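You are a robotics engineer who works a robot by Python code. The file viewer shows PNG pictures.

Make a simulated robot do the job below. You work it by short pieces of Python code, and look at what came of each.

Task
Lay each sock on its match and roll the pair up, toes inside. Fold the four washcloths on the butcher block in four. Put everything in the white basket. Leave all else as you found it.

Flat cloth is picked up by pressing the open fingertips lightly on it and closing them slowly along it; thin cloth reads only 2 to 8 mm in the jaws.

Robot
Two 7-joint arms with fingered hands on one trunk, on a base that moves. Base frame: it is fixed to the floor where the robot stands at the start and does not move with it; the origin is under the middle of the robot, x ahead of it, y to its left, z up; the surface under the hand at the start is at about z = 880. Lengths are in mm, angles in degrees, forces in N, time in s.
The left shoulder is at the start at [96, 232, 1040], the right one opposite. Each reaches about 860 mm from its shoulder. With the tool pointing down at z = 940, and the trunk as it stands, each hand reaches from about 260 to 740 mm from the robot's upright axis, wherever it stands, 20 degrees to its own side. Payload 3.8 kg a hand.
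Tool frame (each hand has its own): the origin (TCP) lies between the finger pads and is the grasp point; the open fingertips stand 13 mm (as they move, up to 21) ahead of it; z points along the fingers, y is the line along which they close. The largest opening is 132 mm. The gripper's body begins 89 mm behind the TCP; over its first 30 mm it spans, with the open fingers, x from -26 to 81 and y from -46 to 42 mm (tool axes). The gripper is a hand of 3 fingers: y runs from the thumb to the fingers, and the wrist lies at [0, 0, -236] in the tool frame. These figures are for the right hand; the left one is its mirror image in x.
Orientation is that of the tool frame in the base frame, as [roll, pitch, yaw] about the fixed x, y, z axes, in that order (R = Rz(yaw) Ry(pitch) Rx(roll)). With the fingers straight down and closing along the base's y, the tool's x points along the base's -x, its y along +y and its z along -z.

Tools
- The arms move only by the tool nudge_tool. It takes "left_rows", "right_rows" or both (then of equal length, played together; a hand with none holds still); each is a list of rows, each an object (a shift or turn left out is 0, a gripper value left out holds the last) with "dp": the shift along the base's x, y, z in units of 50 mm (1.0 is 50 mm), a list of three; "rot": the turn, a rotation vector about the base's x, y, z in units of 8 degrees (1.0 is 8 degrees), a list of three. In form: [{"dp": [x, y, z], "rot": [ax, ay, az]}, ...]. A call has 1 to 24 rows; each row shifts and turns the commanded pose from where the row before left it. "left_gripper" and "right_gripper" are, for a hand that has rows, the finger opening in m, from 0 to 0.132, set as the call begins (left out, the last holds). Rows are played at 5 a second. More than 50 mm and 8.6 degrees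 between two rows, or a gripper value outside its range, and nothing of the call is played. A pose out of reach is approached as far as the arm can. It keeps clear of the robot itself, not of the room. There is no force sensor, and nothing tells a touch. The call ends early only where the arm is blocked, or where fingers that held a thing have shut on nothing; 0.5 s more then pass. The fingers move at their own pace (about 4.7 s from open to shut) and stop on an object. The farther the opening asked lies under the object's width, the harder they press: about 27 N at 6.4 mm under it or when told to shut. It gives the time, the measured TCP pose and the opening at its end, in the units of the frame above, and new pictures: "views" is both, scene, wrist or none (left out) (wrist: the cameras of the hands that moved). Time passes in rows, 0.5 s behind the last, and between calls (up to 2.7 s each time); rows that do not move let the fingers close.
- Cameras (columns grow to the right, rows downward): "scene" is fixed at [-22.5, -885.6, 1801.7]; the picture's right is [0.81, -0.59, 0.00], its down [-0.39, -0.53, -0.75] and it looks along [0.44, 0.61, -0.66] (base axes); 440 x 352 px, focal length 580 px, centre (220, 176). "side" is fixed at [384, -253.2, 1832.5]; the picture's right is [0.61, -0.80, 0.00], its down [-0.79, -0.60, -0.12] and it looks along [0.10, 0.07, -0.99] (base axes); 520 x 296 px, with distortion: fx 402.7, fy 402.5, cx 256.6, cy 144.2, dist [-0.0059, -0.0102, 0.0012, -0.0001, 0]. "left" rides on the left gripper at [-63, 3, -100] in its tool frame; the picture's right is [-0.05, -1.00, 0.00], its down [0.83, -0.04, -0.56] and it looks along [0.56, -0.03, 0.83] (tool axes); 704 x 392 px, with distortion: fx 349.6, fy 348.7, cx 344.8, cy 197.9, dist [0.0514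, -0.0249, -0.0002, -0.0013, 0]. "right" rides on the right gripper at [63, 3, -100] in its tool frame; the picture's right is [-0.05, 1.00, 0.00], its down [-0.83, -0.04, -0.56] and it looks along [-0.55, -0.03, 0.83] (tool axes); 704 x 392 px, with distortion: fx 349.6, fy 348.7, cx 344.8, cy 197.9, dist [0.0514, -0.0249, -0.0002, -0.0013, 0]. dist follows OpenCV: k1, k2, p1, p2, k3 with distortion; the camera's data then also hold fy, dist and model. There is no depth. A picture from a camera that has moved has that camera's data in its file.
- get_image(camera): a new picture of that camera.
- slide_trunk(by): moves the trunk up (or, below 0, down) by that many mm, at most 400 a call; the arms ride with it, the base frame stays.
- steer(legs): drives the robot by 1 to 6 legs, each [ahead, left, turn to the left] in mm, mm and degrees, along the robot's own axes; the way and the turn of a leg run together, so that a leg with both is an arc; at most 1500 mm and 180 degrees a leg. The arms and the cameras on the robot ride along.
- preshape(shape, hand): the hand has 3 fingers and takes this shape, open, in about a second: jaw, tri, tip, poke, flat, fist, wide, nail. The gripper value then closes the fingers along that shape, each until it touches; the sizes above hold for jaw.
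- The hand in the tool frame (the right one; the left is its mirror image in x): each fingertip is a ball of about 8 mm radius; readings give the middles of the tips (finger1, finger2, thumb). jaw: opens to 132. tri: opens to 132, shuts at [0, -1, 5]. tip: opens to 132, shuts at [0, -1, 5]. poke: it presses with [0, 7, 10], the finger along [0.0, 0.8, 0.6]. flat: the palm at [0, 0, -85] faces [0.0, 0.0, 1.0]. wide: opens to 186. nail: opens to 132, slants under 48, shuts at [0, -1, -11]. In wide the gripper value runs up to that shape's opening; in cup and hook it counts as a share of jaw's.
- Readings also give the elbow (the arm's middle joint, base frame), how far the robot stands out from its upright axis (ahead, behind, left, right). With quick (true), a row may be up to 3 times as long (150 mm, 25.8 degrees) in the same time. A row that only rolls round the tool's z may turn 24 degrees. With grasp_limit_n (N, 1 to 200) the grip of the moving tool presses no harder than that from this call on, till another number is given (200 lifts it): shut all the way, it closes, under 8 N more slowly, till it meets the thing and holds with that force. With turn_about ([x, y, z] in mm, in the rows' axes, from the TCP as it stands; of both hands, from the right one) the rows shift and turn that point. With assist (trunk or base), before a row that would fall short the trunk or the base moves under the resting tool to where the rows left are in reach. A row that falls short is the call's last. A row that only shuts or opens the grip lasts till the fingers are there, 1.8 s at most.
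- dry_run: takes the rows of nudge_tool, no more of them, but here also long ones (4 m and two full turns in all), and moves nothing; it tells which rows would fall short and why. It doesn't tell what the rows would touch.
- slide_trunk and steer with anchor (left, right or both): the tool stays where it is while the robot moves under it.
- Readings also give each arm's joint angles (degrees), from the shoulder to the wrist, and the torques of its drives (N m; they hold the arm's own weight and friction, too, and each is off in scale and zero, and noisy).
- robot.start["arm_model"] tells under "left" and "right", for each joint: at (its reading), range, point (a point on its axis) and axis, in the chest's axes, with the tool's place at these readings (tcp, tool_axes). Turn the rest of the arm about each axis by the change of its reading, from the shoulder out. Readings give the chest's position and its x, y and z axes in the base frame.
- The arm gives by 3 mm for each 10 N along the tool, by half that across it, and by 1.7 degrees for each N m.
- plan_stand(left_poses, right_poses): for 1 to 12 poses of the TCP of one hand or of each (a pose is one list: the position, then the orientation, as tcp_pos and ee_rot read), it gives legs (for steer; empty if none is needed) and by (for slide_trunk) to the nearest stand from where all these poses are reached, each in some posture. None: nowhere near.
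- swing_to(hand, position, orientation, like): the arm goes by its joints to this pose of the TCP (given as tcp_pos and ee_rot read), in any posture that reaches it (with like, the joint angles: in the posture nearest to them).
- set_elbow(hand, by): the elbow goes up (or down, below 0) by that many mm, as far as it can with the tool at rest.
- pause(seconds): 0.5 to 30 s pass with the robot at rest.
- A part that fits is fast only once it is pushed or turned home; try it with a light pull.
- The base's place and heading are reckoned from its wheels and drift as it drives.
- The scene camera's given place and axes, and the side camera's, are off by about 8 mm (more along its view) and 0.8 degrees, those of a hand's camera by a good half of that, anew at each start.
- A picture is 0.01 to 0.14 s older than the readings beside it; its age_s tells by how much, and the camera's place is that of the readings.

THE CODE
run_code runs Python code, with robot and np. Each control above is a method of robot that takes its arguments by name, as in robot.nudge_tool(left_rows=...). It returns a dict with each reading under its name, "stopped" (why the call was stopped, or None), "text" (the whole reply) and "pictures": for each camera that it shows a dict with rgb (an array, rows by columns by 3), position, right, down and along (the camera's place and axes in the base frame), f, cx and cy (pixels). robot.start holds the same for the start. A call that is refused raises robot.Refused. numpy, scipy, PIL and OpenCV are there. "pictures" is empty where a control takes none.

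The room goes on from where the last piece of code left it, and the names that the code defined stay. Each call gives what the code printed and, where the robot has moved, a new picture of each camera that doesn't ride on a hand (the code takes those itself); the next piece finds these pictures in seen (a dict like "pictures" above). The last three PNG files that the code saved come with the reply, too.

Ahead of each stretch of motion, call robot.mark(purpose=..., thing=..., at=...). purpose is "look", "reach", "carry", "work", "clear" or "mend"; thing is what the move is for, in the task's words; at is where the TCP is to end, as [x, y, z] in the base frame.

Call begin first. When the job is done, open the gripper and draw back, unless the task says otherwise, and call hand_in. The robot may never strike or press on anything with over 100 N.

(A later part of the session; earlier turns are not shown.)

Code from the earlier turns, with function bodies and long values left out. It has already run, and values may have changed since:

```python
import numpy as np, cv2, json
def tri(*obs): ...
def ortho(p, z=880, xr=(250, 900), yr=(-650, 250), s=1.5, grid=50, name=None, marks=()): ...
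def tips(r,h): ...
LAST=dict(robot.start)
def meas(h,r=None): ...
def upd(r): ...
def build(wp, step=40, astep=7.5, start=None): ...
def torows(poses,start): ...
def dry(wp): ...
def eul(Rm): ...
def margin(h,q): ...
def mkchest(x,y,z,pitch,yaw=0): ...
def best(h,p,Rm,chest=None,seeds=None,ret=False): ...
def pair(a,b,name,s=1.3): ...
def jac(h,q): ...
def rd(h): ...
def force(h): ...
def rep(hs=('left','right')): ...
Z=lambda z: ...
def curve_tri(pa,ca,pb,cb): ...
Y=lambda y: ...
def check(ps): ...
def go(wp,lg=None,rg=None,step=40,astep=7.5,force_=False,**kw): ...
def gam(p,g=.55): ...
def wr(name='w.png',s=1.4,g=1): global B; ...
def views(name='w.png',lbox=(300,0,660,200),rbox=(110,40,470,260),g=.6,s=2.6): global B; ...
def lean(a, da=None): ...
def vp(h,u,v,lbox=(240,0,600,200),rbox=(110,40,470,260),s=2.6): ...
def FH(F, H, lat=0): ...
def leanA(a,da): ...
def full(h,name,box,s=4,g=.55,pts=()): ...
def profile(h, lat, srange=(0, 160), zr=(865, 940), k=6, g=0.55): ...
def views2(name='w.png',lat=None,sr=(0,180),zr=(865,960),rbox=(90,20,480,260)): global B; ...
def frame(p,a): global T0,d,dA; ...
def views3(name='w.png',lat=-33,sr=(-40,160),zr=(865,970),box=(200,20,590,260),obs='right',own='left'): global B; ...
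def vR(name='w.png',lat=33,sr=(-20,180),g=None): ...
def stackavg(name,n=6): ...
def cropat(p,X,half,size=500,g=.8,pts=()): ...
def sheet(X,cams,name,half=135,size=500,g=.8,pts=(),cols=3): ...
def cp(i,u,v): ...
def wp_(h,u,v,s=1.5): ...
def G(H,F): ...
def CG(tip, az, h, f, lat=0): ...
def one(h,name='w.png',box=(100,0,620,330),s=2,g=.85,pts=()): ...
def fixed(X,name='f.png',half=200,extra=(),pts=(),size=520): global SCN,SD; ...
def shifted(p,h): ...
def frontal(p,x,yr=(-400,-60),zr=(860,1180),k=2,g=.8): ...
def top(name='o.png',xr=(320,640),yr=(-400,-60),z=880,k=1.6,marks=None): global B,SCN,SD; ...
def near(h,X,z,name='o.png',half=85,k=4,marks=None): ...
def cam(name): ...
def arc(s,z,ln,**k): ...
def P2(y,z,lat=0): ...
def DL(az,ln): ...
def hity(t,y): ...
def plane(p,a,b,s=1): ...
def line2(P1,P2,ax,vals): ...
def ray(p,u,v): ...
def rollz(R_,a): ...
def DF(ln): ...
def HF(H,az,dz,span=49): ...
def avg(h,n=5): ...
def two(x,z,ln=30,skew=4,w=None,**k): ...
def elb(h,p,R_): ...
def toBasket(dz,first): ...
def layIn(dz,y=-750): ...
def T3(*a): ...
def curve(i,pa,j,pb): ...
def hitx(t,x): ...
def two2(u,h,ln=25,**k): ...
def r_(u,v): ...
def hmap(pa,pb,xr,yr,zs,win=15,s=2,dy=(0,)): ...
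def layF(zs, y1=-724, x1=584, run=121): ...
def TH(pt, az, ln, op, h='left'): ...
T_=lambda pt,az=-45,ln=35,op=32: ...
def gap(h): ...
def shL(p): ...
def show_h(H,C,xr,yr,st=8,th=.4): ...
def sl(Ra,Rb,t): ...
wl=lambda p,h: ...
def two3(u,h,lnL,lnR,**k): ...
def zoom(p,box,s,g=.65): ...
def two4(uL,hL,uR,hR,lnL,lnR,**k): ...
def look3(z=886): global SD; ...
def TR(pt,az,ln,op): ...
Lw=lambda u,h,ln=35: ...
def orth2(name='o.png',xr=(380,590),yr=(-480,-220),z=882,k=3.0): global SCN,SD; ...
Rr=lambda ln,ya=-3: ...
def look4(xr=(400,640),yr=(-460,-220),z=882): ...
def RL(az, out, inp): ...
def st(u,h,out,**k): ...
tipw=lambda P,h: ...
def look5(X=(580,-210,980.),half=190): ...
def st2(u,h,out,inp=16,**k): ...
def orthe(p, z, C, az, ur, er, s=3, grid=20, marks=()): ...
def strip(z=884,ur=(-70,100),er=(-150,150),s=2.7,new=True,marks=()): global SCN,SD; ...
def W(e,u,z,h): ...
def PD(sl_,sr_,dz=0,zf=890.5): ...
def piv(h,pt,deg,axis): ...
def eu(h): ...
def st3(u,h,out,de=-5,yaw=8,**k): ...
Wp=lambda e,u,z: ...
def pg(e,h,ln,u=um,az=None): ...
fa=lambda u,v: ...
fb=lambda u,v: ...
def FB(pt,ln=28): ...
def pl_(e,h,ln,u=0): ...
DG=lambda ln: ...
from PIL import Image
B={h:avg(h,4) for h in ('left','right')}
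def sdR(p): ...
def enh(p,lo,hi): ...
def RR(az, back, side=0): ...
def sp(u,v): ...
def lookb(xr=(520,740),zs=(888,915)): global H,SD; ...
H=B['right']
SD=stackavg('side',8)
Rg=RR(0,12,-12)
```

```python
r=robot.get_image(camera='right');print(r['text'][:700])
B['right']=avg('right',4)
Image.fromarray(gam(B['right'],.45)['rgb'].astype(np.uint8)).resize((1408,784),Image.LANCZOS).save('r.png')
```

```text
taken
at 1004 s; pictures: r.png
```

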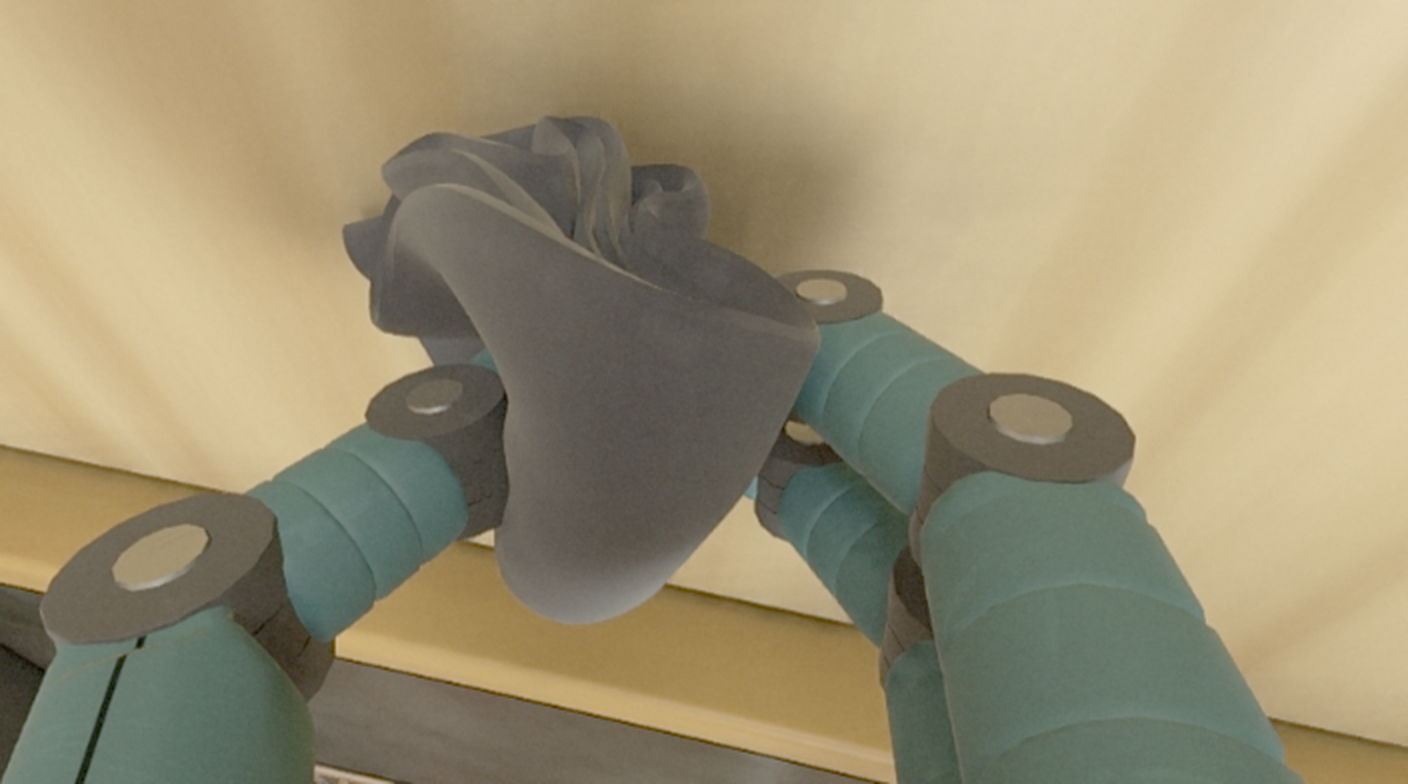

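```python
robot.mark(purpose='carry',thing='grey sock roll',at=[538,-622,910])
go([{'right':((533,16,955),RR(0,15,-12)),'n':4},
    {'right':((532,-110,1025),RR(-2,24,-8)),'step':32},
    {'right':((560,-460,1116),RR(-7,40,0)),'step':38}])
print(gap('right'),LAST['right_opening'],LAST['right_fingertips'])
fixed(np.array([560,-460,1085.]),half=140,size=600)
B['right']=avg('right',4);H=B['right']
Image.fromarray(gam(H,.5)['rgb'].astype(np.uint8)).resize((1408,784),Image.LANCZOS).save('r.png')
```

```text
t 1008.9 stopped: None base [-17.0, -228.3, 0.1] chest [35.2, -225.2, 1022.8]
  left [ 399.6  166.1 1095.1] err [-0.4  1.1  0.1] 0.3 open 24.8 q [142, 113, -61, 129, -84, 107, -111] tq [4.55, -2.92, 3.32, -2.77]
  right [ 559.5 -459.8 1115.5] err [-0.5  0.2 -0.5] 0.5 open 6.5 q [150, 81, -80, 106, -92, 91, 63] tq [9.04, -1.3, 7.74, -3.97]
26.151287162641434 6.5 [[12.0, 4.8, 4.8], [-12.1, 5.7, 6.1], [0.3, -20.9, 4.9]]
at 1010 s; pictures: scene, side, f.png, r.png
```

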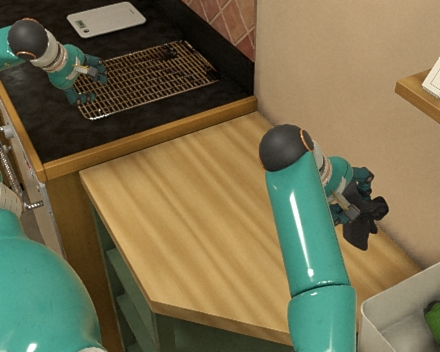

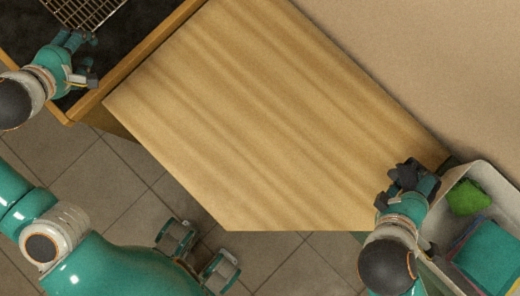

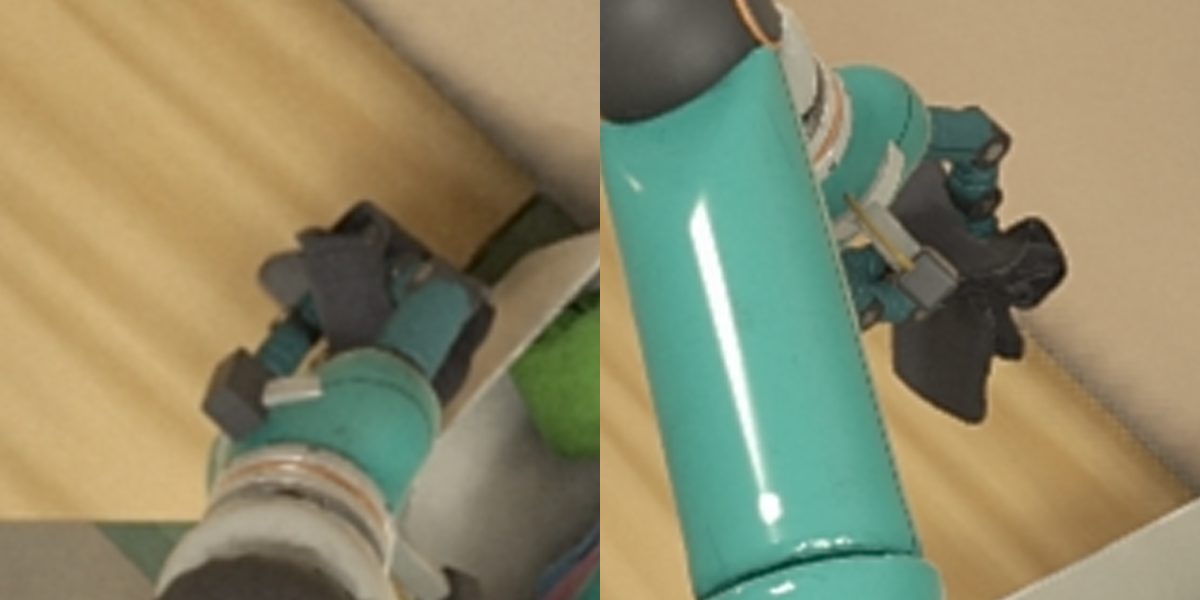

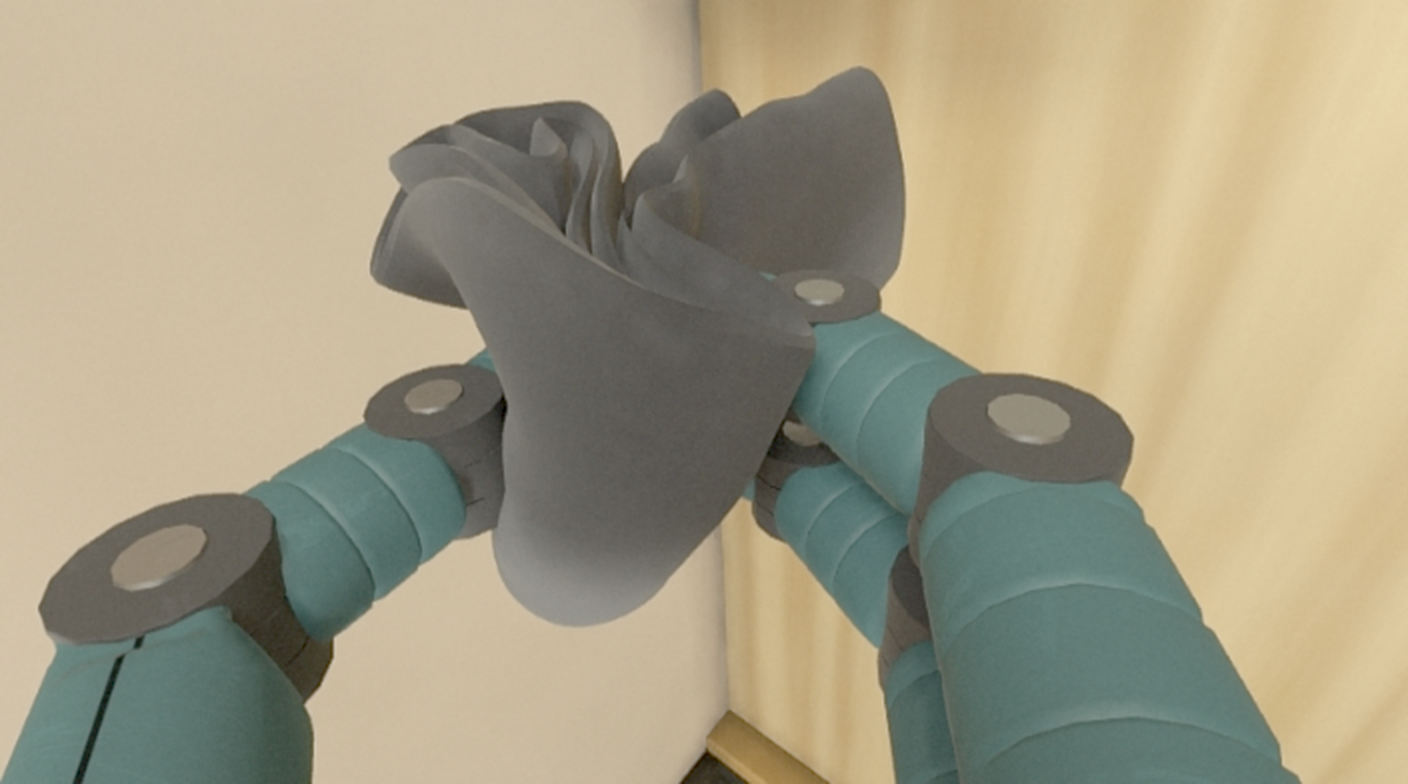

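```python
p0,R0=meas('right')
def sp1(i,u,v):
    p,a,b=cp(i,u,v); return (dict(p,position=np.asarray(p['position'])+np.array([-8,5,0])),a,b)
for nm,a,b in [('flap R',(862,68),(978,420)),('flap L',(897,275),(895,372)),('cuff2',(717,92),(1018,357)),('lobe',(585,103),(1032,305))]:
    X,e=tri((H,a[0]/2,a[1]/2),sp1(1,*b));print(nm,np.round(X-p0),np.round(R0.T@(X-p0)),np.round(e,1))
wpA=[{'right':((585,-625,1108),RR(-7.5,38)),'step':36},
     {'right':((603,-630,1030),RR(-7.5,22,2)),'step':26},
     {'right':((603,-629,980),RR(-7.5,17,3)),'step':20}]
wpB=[{'right':((588,-627,958),RR(-7.5,13,4)),'step':14},
     {'right':((560,-623,932),RR(-7.5,2,5)),'step':14},
     {'right':((538,-620,911),RR(-7.5,-22,6)),'step':12,'astep':5}]
print(check(build(wpA+wpB)))
for w in wpA+wpB:
    p,Rm=w['right'];p=np.array(p,float)
    f=lambda c:np.round(p+Rm@np.array(c))
    print(p,'wrist',f((0,0,-236)),'cam',f((81,-15,-89)),f((81,15,-89)),'knuckle',f((0,47,-46)),'palm',f((0,42,-100)),'box',f((-55,0,-125)))
```

```text
flap R [ 13. -34. -93.] [33. 46. 83.] [1.3 1.3]
flap L [  4.  13. -92.] [-13.  57.  72.] [3.6 3.6]
cuff2 [ 34. -35. -63.] [31. 11. 73.] [1.1 1.1]
lobe [ 27. -41. -18.] [ 37. -13.  34.] [0.2 0.2]
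True
[ 585. -625. 1108.] wrist [ 441. -606. 1294.] cam [ 532. -700. 1187.] [ 508. -697. 1169.] knuckle [ 520. -616. 1115.] palm [ 491. -613. 1161.] box [ 516. -560. 1207.]
[ 603. -630. 1030.] wrist [ 516. -610. 1249.] cam [ 573. -705. 1121.] [ 545. -701. 1109.] knuckle [ 543. -620. 1055.] palm [ 528. -617. 1107.] box [ 565. -565. 1144.]
[ 603. -629.  980.] wrist [ 536. -608. 1205.] cam [ 580. -703. 1073.] [ 552. -699. 1065.] knuckle [ 545. -619. 1010.] palm [ 535. -615. 1063.] box [ 576. -563. 1097.]
[ 588. -627.  958.] wrist [ 538. -604. 1187.] cam [ 572. -700. 1053.] [ 543. -696. 1047.] knuckle [ 533. -616.  992.] palm [ 526. -612. 1046.] box [ 569. -560. 1076.]
[ 560. -623.  932.] wrist [ 555. -602. 1167.] cam [ 562. -697. 1028.] [ 532. -693. 1027.] knuckle [ 512. -613.  976.] palm [ 516. -608. 1030.] box [ 564. -557. 1052.]
[ 538. -620.  911.] wrist [ 628. -607. 1129.] cam [ 579. -697.  995.] [ 551. -694. 1007.] knuckle [ 512. -612.  971.] palm [ 538. -609. 1019.] box [ 591. -559. 1021.]
at 1010 s; pictures: scene, side
```

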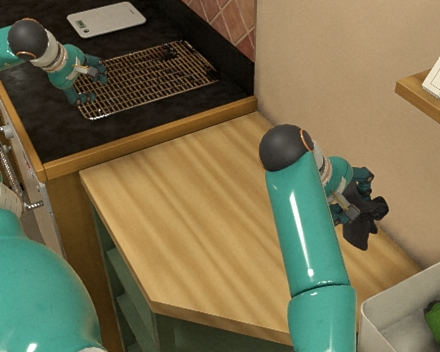

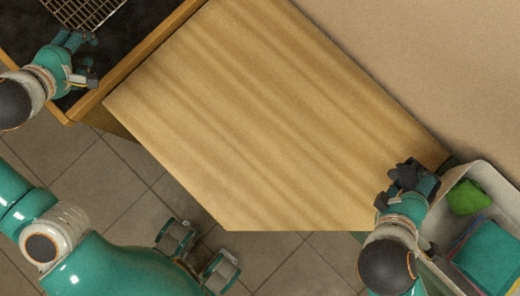

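```python
wp=[{'right':((582,-622,1108),RR(-7.5,38)),'step':36},
    {'right':((594,-627,1030),RR(-7.5,24,2)),'step':26},
    {'right':((594,-626,982),RR(-7.5,19,3)),'step':20},
    {'right':((578,-624,958),RR(-7.5,13,4)),'step':14},
    {'right':((553,-621,933),RR(-7.5,0,5)),'step':14},
    {'right':((536,-619,912),RR(-7.5,-22,6)),'step':12,'astep':5}]
go(wp)
lookb(xr=(470,690))
```

```text
t 1014.6 stopped: None base [-17.0, -228.2, 0.1] chest [35.1, -225.1, 1023.1]
  left [ 399.7  166.2 1094.8] err [-0.3  1.2 -0.2] 0.2 open 24.8 q [142, 113, -61, 129, -84, 107, -111] tq [5.27, -2.74, 3.52, -3.02]
  right [ 536.  -617.8  911.9] err [ 0.   1.2 -0.1] 0.5 open 6.5 q [131, 70, -100, 57, -67, 113, 20] tq [11.72, 1.61, 6.8, -2.0]
[[ 527. -630.  910.]
 [ 529. -605.  907.]
 [ 553. -620.  901.]]
at 1016 s; pictures: scene, side, r.png, o.png
```

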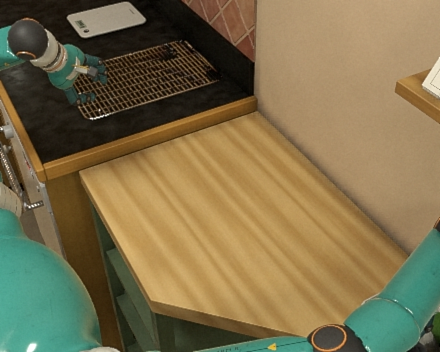

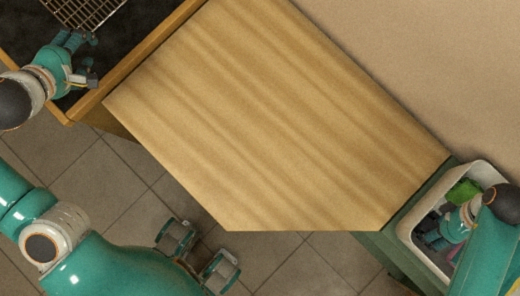

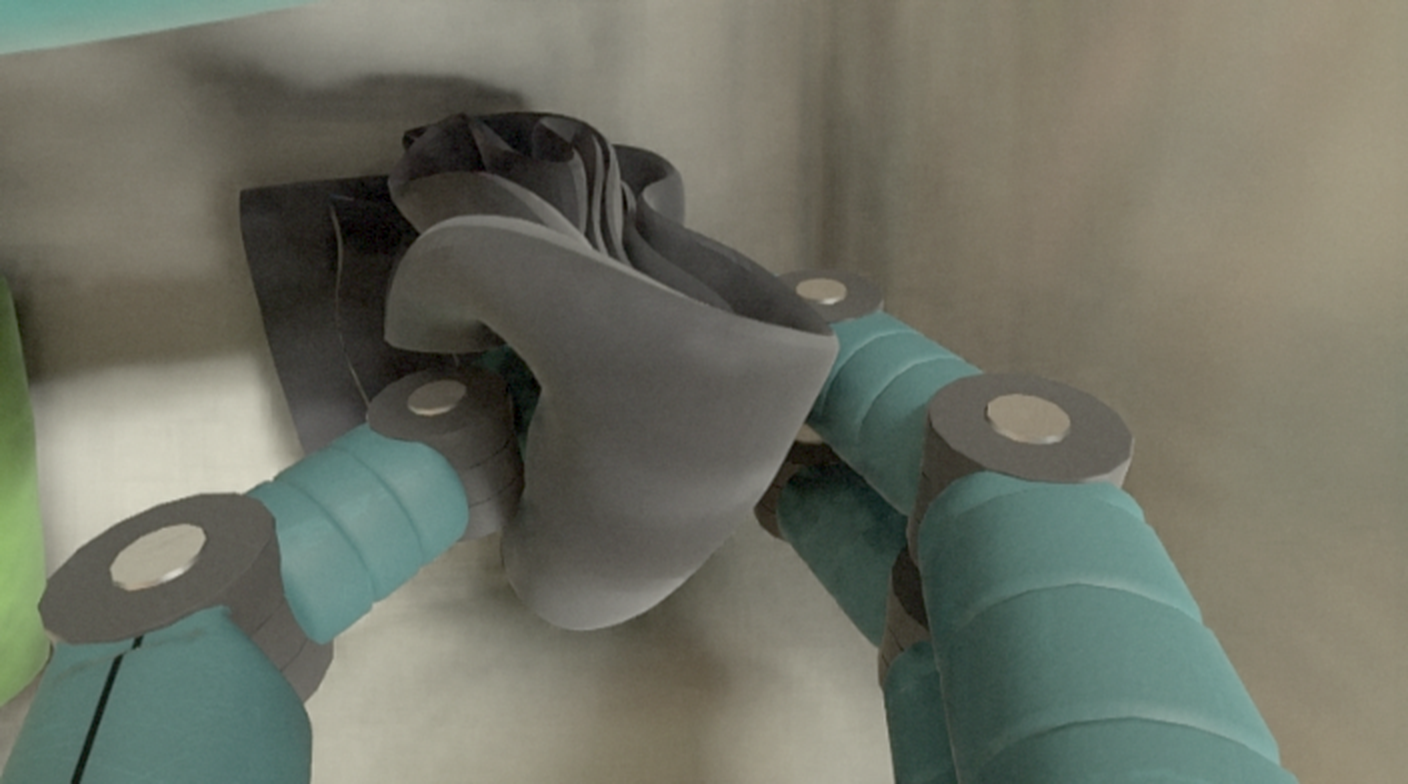

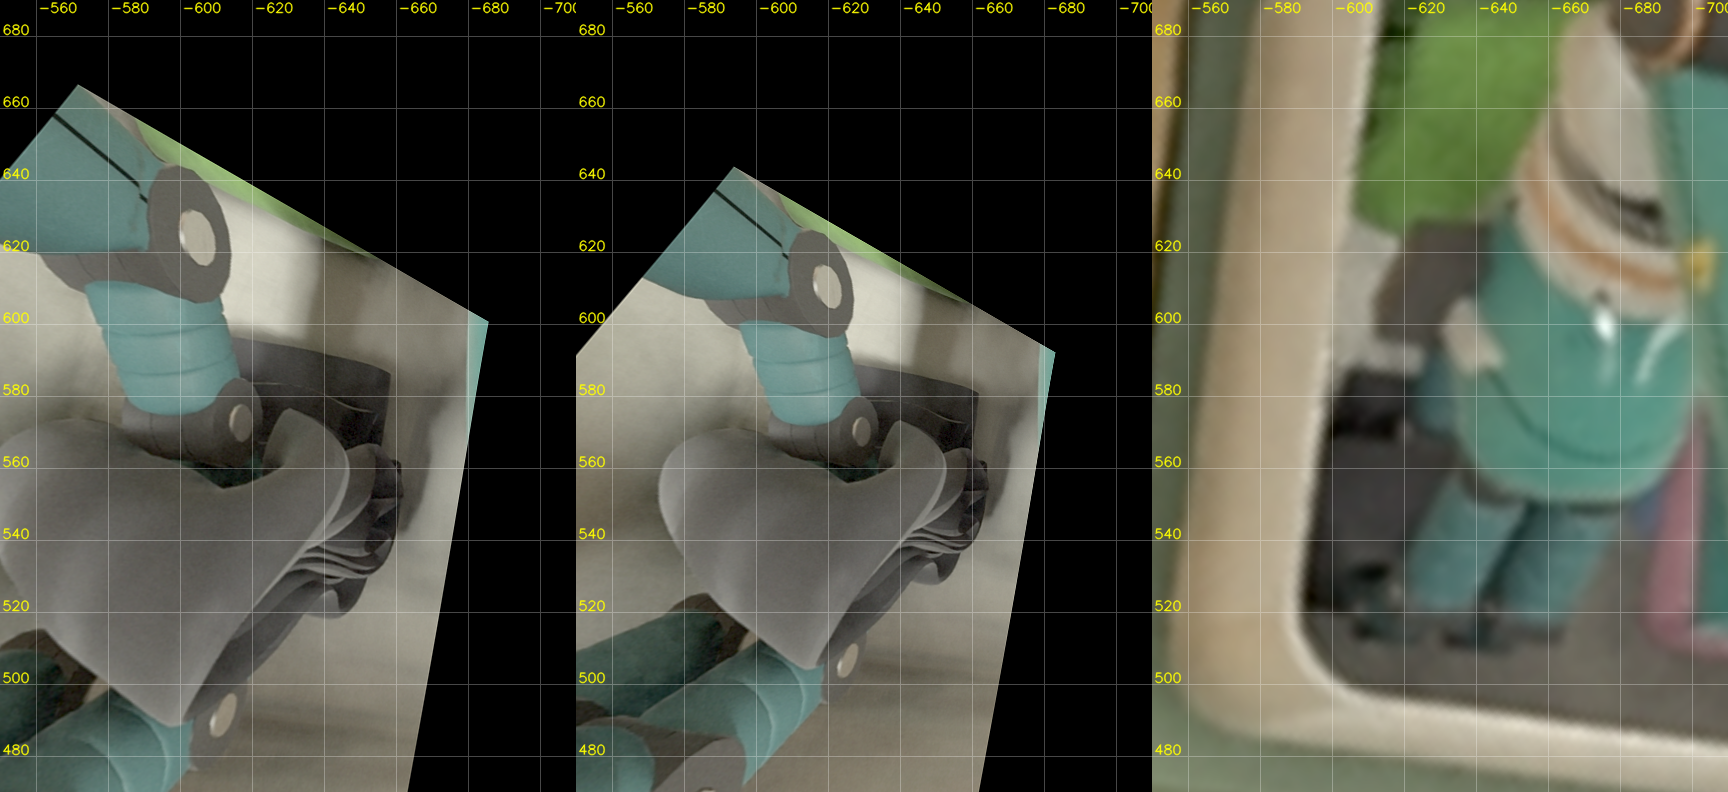

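```python
robot.mark(purpose='clear',thing='grey sock roll',at=[556,-620,975])
go([{'right':((541,-620,914),RR(-7.5,-19,6)),'n':3},
    {'right':((555,-622,919),RR(-7.5,-9,6)),'n':7}],rg=68,grasp_limit_n=200)
lookb(xr=(470,690))
```

```text
t 1017.8 stopped: None base [-17.0, -228.2, 0.1] chest [35.0, -225.2, 1023.1]
  left [ 399.6  166.1 1095.1] err [-0.4  1.1  0.1] 0.3 open 24.8 q [142, 113, -61, 129, -84, 107, -111] tq [4.78, -2.79, 3.32, -2.88]
  right [ 554.6 -621.4  918.2] err [-0.4  0.6 -0.8] 0.3 open 68.3 q [134, 76, -98, 68, -72, 102, 26] tq [11.8, 0.98, 7.66, -2.13]
[[ 512. -629.  921.]
 [ 514. -604.  918.]
 [ 595. -628.  908.]]
at 1018 s; pictures: scene, side, r.png, o.png
```

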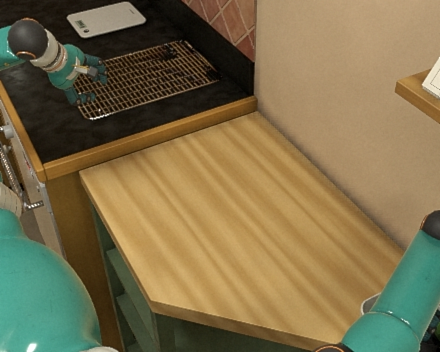

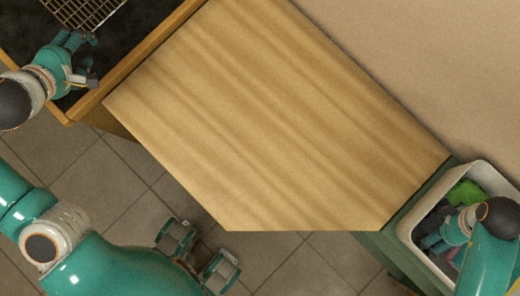

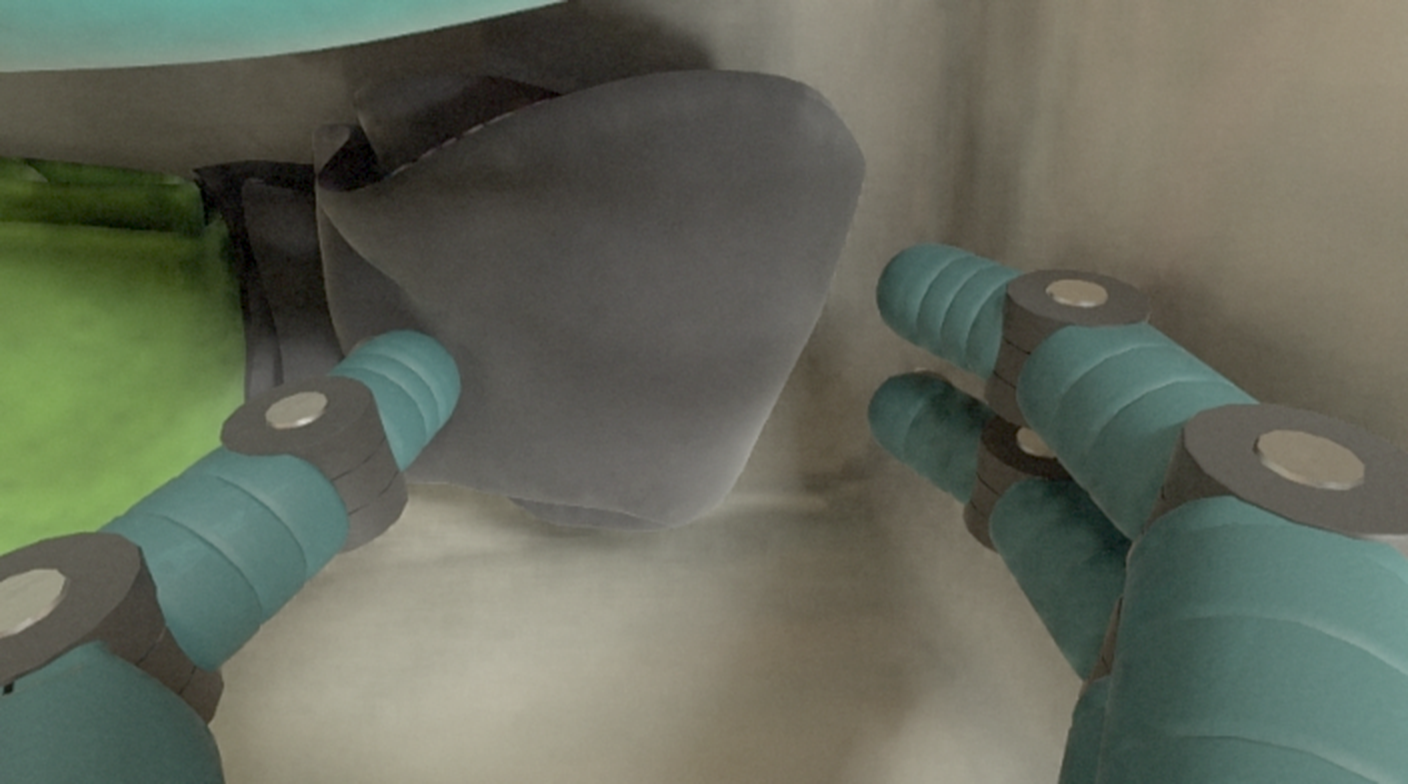

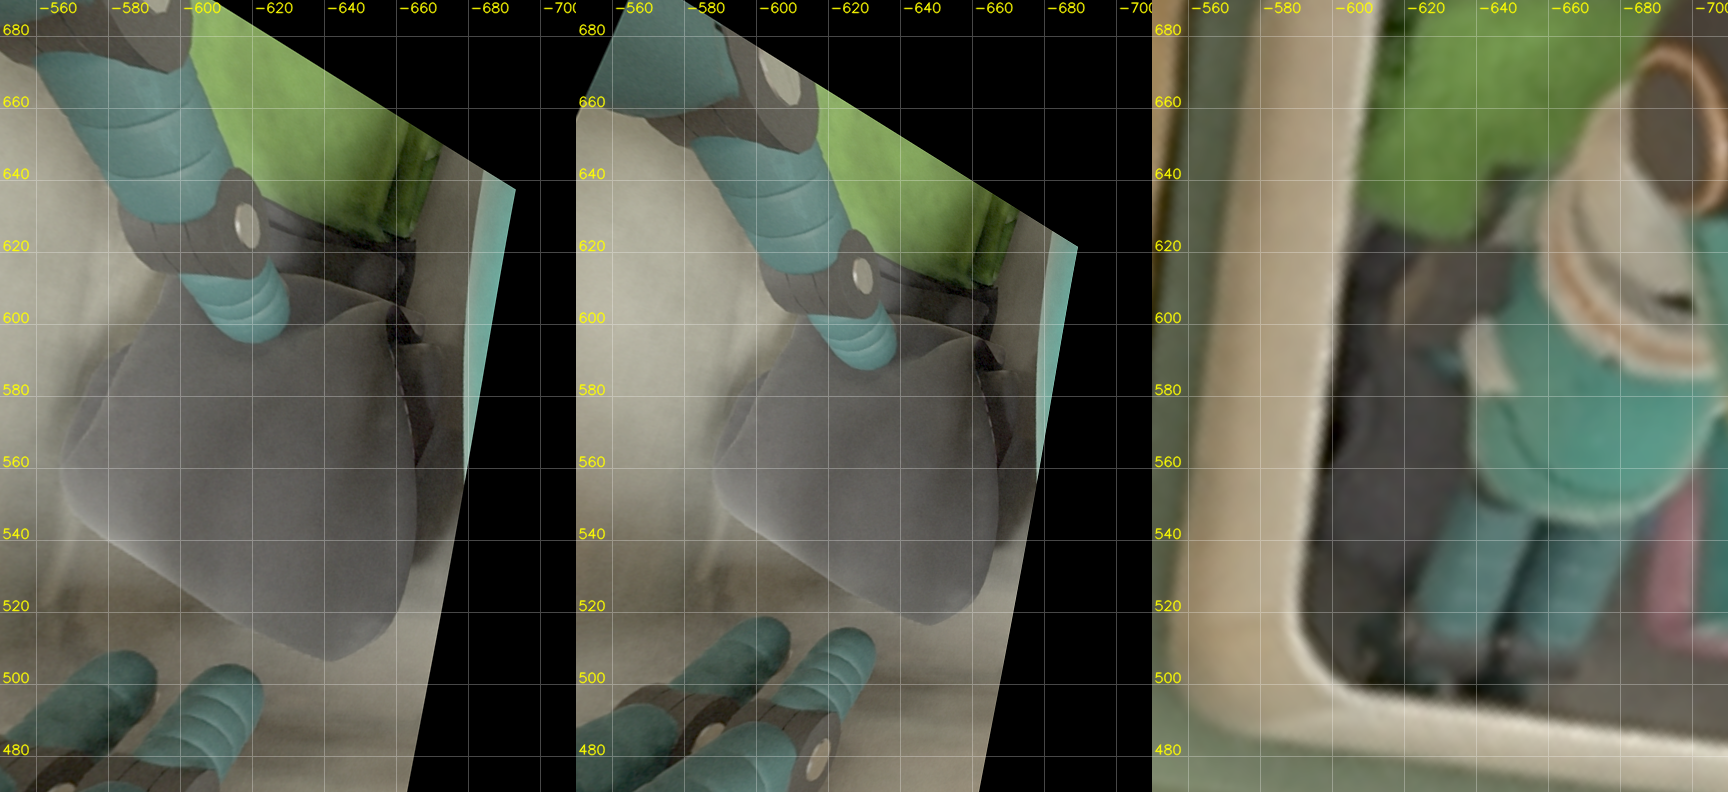

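```python
GA=H
go([{'right':((558,-622,940),RR(-7.5,-8,6)),'n':2},{'right':((560,-618,980),RR(-7.5,-4,4)),'n':3}])
lookb(xr=(480,710))
```

```text
t 1019.2 stopped: None base [-17.0, -228.2, 0.1] chest [35.0, -225.0, 1023.1]
  left [ 399.6  166.3 1095. ] err [-0.4  1.3  0. ] 0.3 open 24.8 q [142, 113, -61, 129, -84, 107, -111] tq [4.89, -2.66, 3.33, -2.92]
  right [ 560.1 -617.1  979.6] err [ 0.1  0.9 -0.4] 0.4 open 68.3 q [139, 78, -95, 67, -73, 106, 26] tq [11.31, -0.24, 7.64, -2.4]
[[ 517. -624.  978.]
 [ 519. -600.  976.]
 [ 602. -623.  973.]]
at 1019 s; pictures: scene, side, r.png, o.png
```

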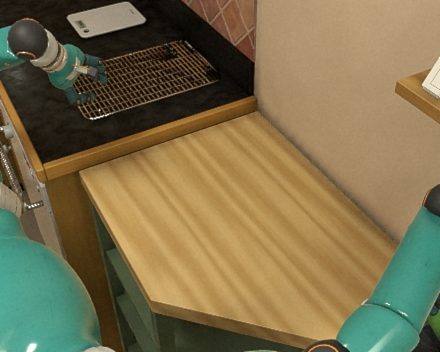

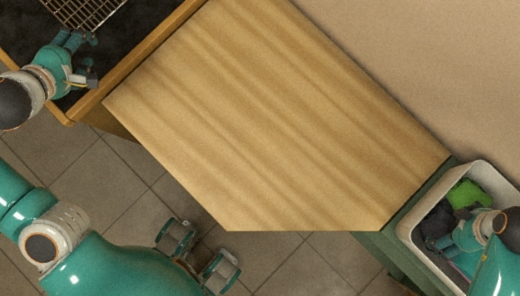

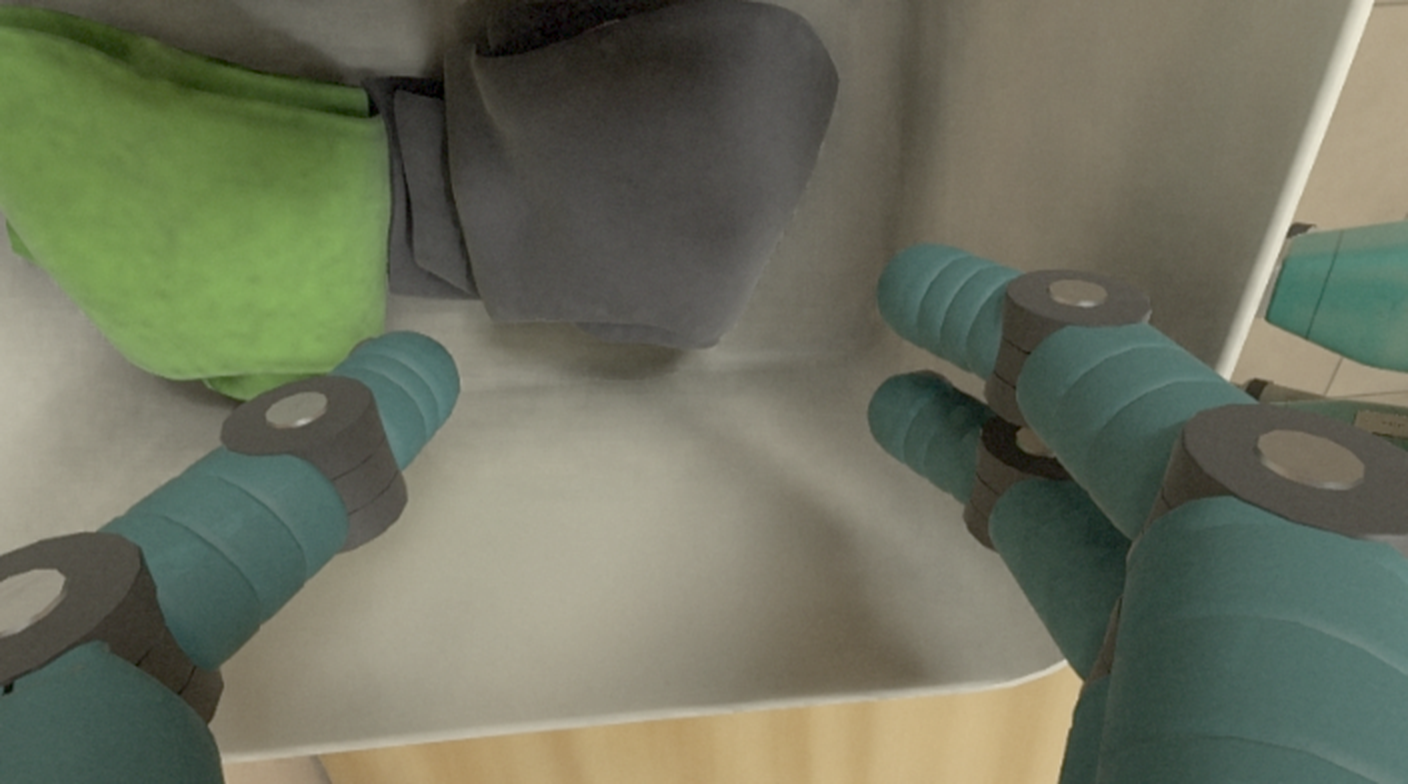

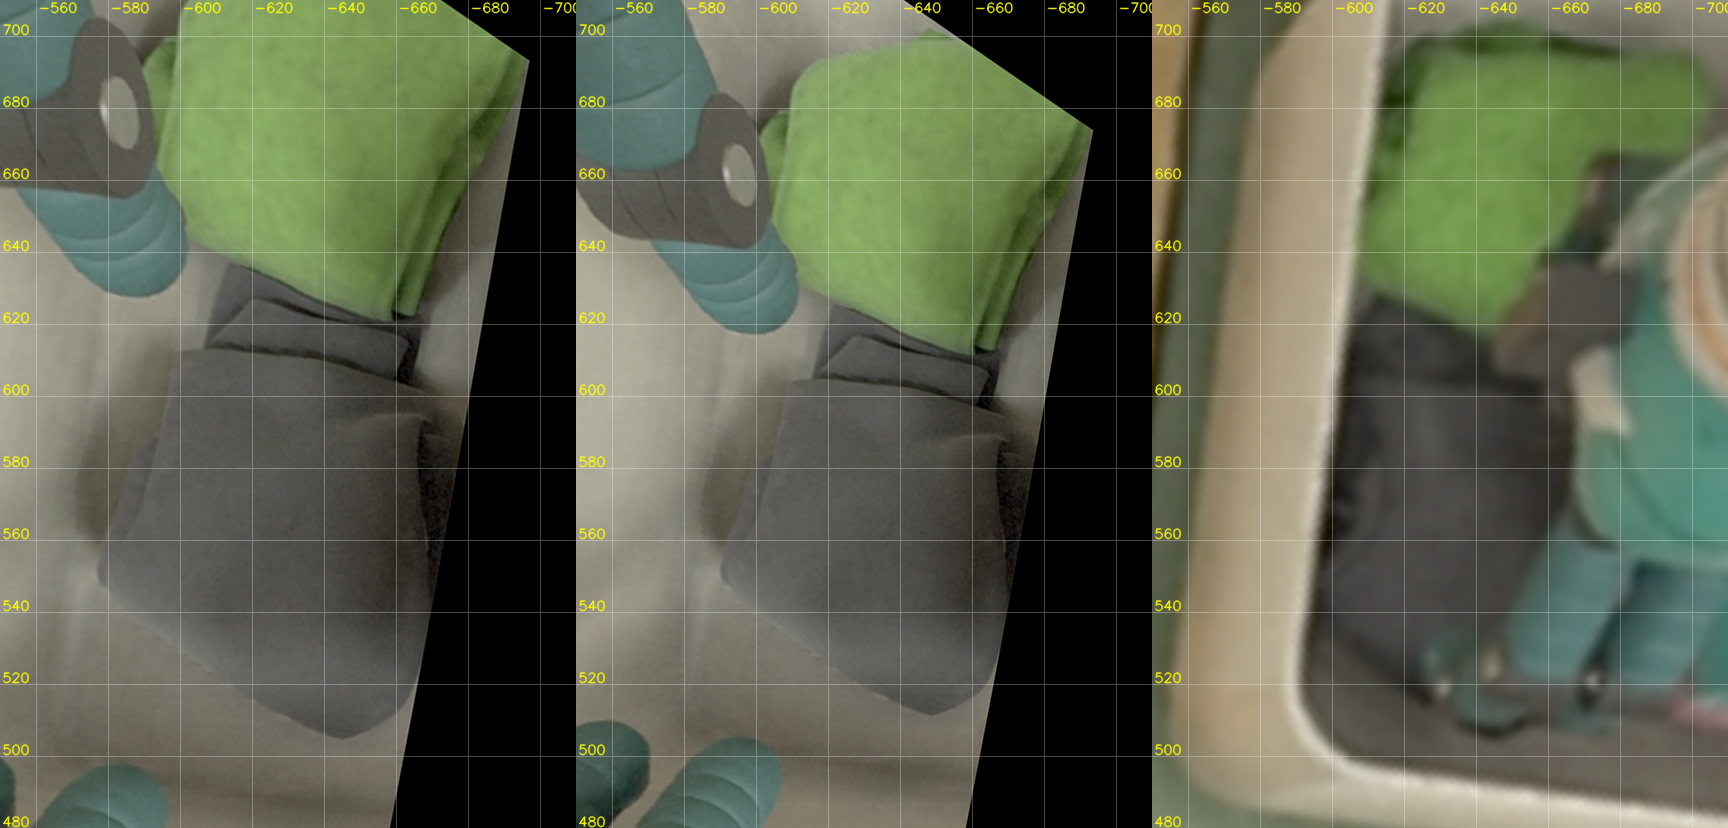

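```python
for nm,a,b in [('near R',(864,165),(838,82)),('near L',(680,526),(714,346)),('far R',(322,188),(478,52)),('far R low',(318,128),(446,48)),('cuff R',(197,168),(364,78)),('cuff2 R',(247,183),(396,92)),('inner L',(512,500),(578,324)),('green R',(215,225),(382,117))]:
    X,e=tri((GA,a[0]/2,a[1]/2),(H,b[0]/2,b[1]/2));print(nm,np.round(X),np.round(e,1))
Image.fromarray(np.vstack([zoom(GA,(60,10,480,280),3.4,.4)[:,:1400],zoom(H,(120,0,480,200),4,.4)[:,:1400]])).save('z.png')
```

```text
near R [ 506. -643.  890.] [1.6 1.6]
near L [ 554. -596.  927.] [4.1 4.1]
far R [ 574. -669.  977.] [0.7 0.7]
far R low [ 593. -670.  915.] [0.7 0.7]
cuff R [ 616. -667.  901.] [0.7 0.7]
cuff2 R [ 611. -663.  901.] [0.4 0.4]
inner L [ 583. -608.  923.] [1.5 1.5]
green R [ 611. -660.  915.] [0.2 0.2]
at 1019 s; pictures: z.png
```

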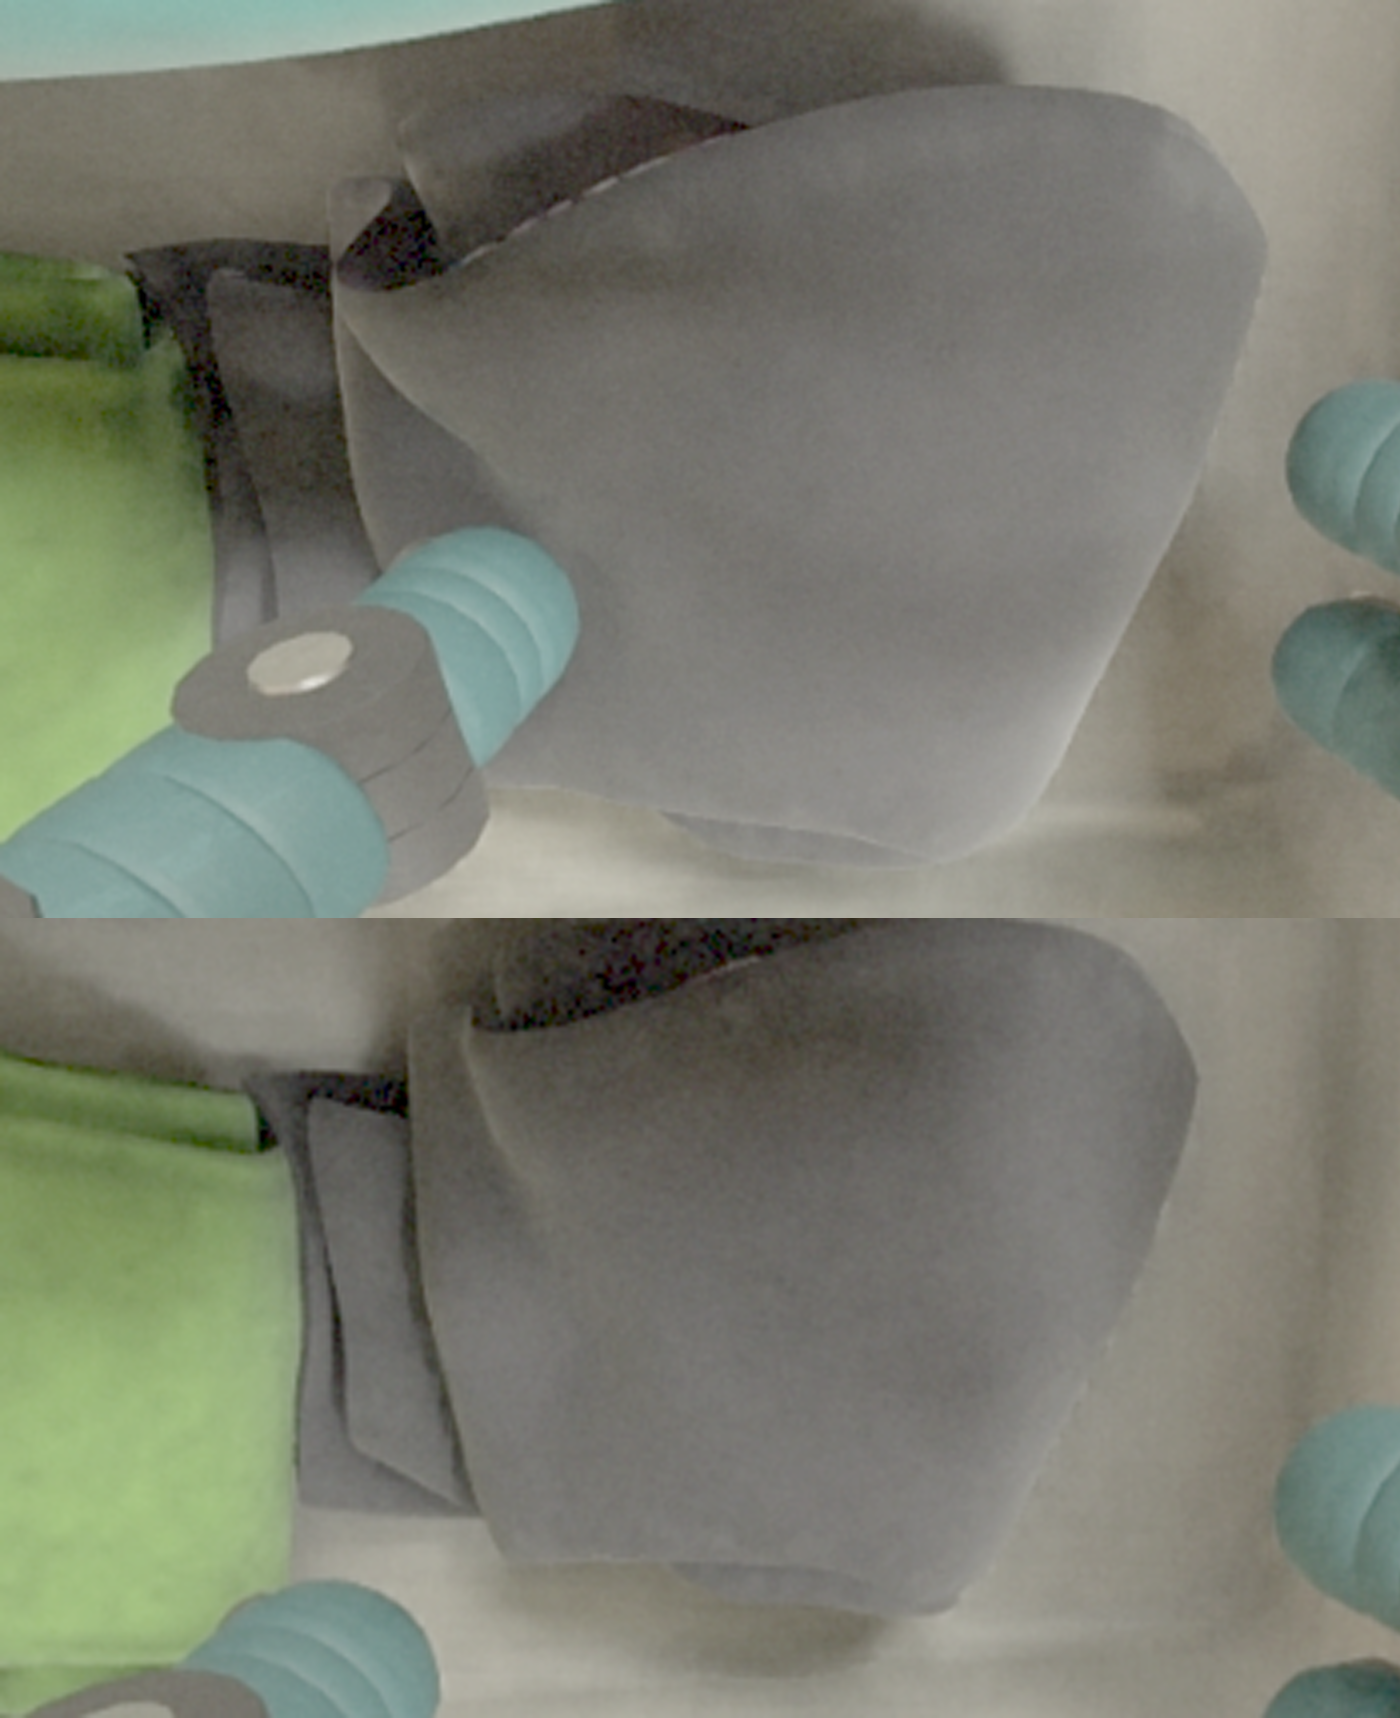

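```python
robot.mark(purpose='work',thing='grey sock roll',at=[586,-630,923])
go([{'right':((538,-619,968),RR(-9,-14,5)),'n':5},
    {'right':((523,-619,948),RR(-9,-22,5)),'n':4},
    {'right':((526,-620,928),RR(-9,-22,5)),'n':3},
    {'right':((544,-623,922),RR(-9,-16,5)),'n':3},
    {'right':((584,-630,923),RR(-9,-2,6)),'n':6}],rg=8)
lookb(xr=(490,720))
```

```text
t 1023.7 stopped: None base [-17.0, -228.2, 0.1] chest [35.2, -225.2, 1024.2]
  left [ 399.6  166.1 1095. ] err [-0.4  1.1  0. ] 0.3 open 24.8 q [142, 113, -61, 129, -84, 107, -111] tq [4.77, -2.66, 3.35, -2.94]
  right [ 584.3 -628.9  922.2] err [ 0.3  1.1 -0.8] 0.2 open 8.2 q [138, 76, -105, 67, -72, 95, 26] tq [11.23, 0.11, 7.56, -2.68]
[[ 571. -640.  919.]
 [ 574. -615.  915.]
 [ 597. -632.  918.]]
at 1024 s; pictures: scene, side, r.png, o.png
```

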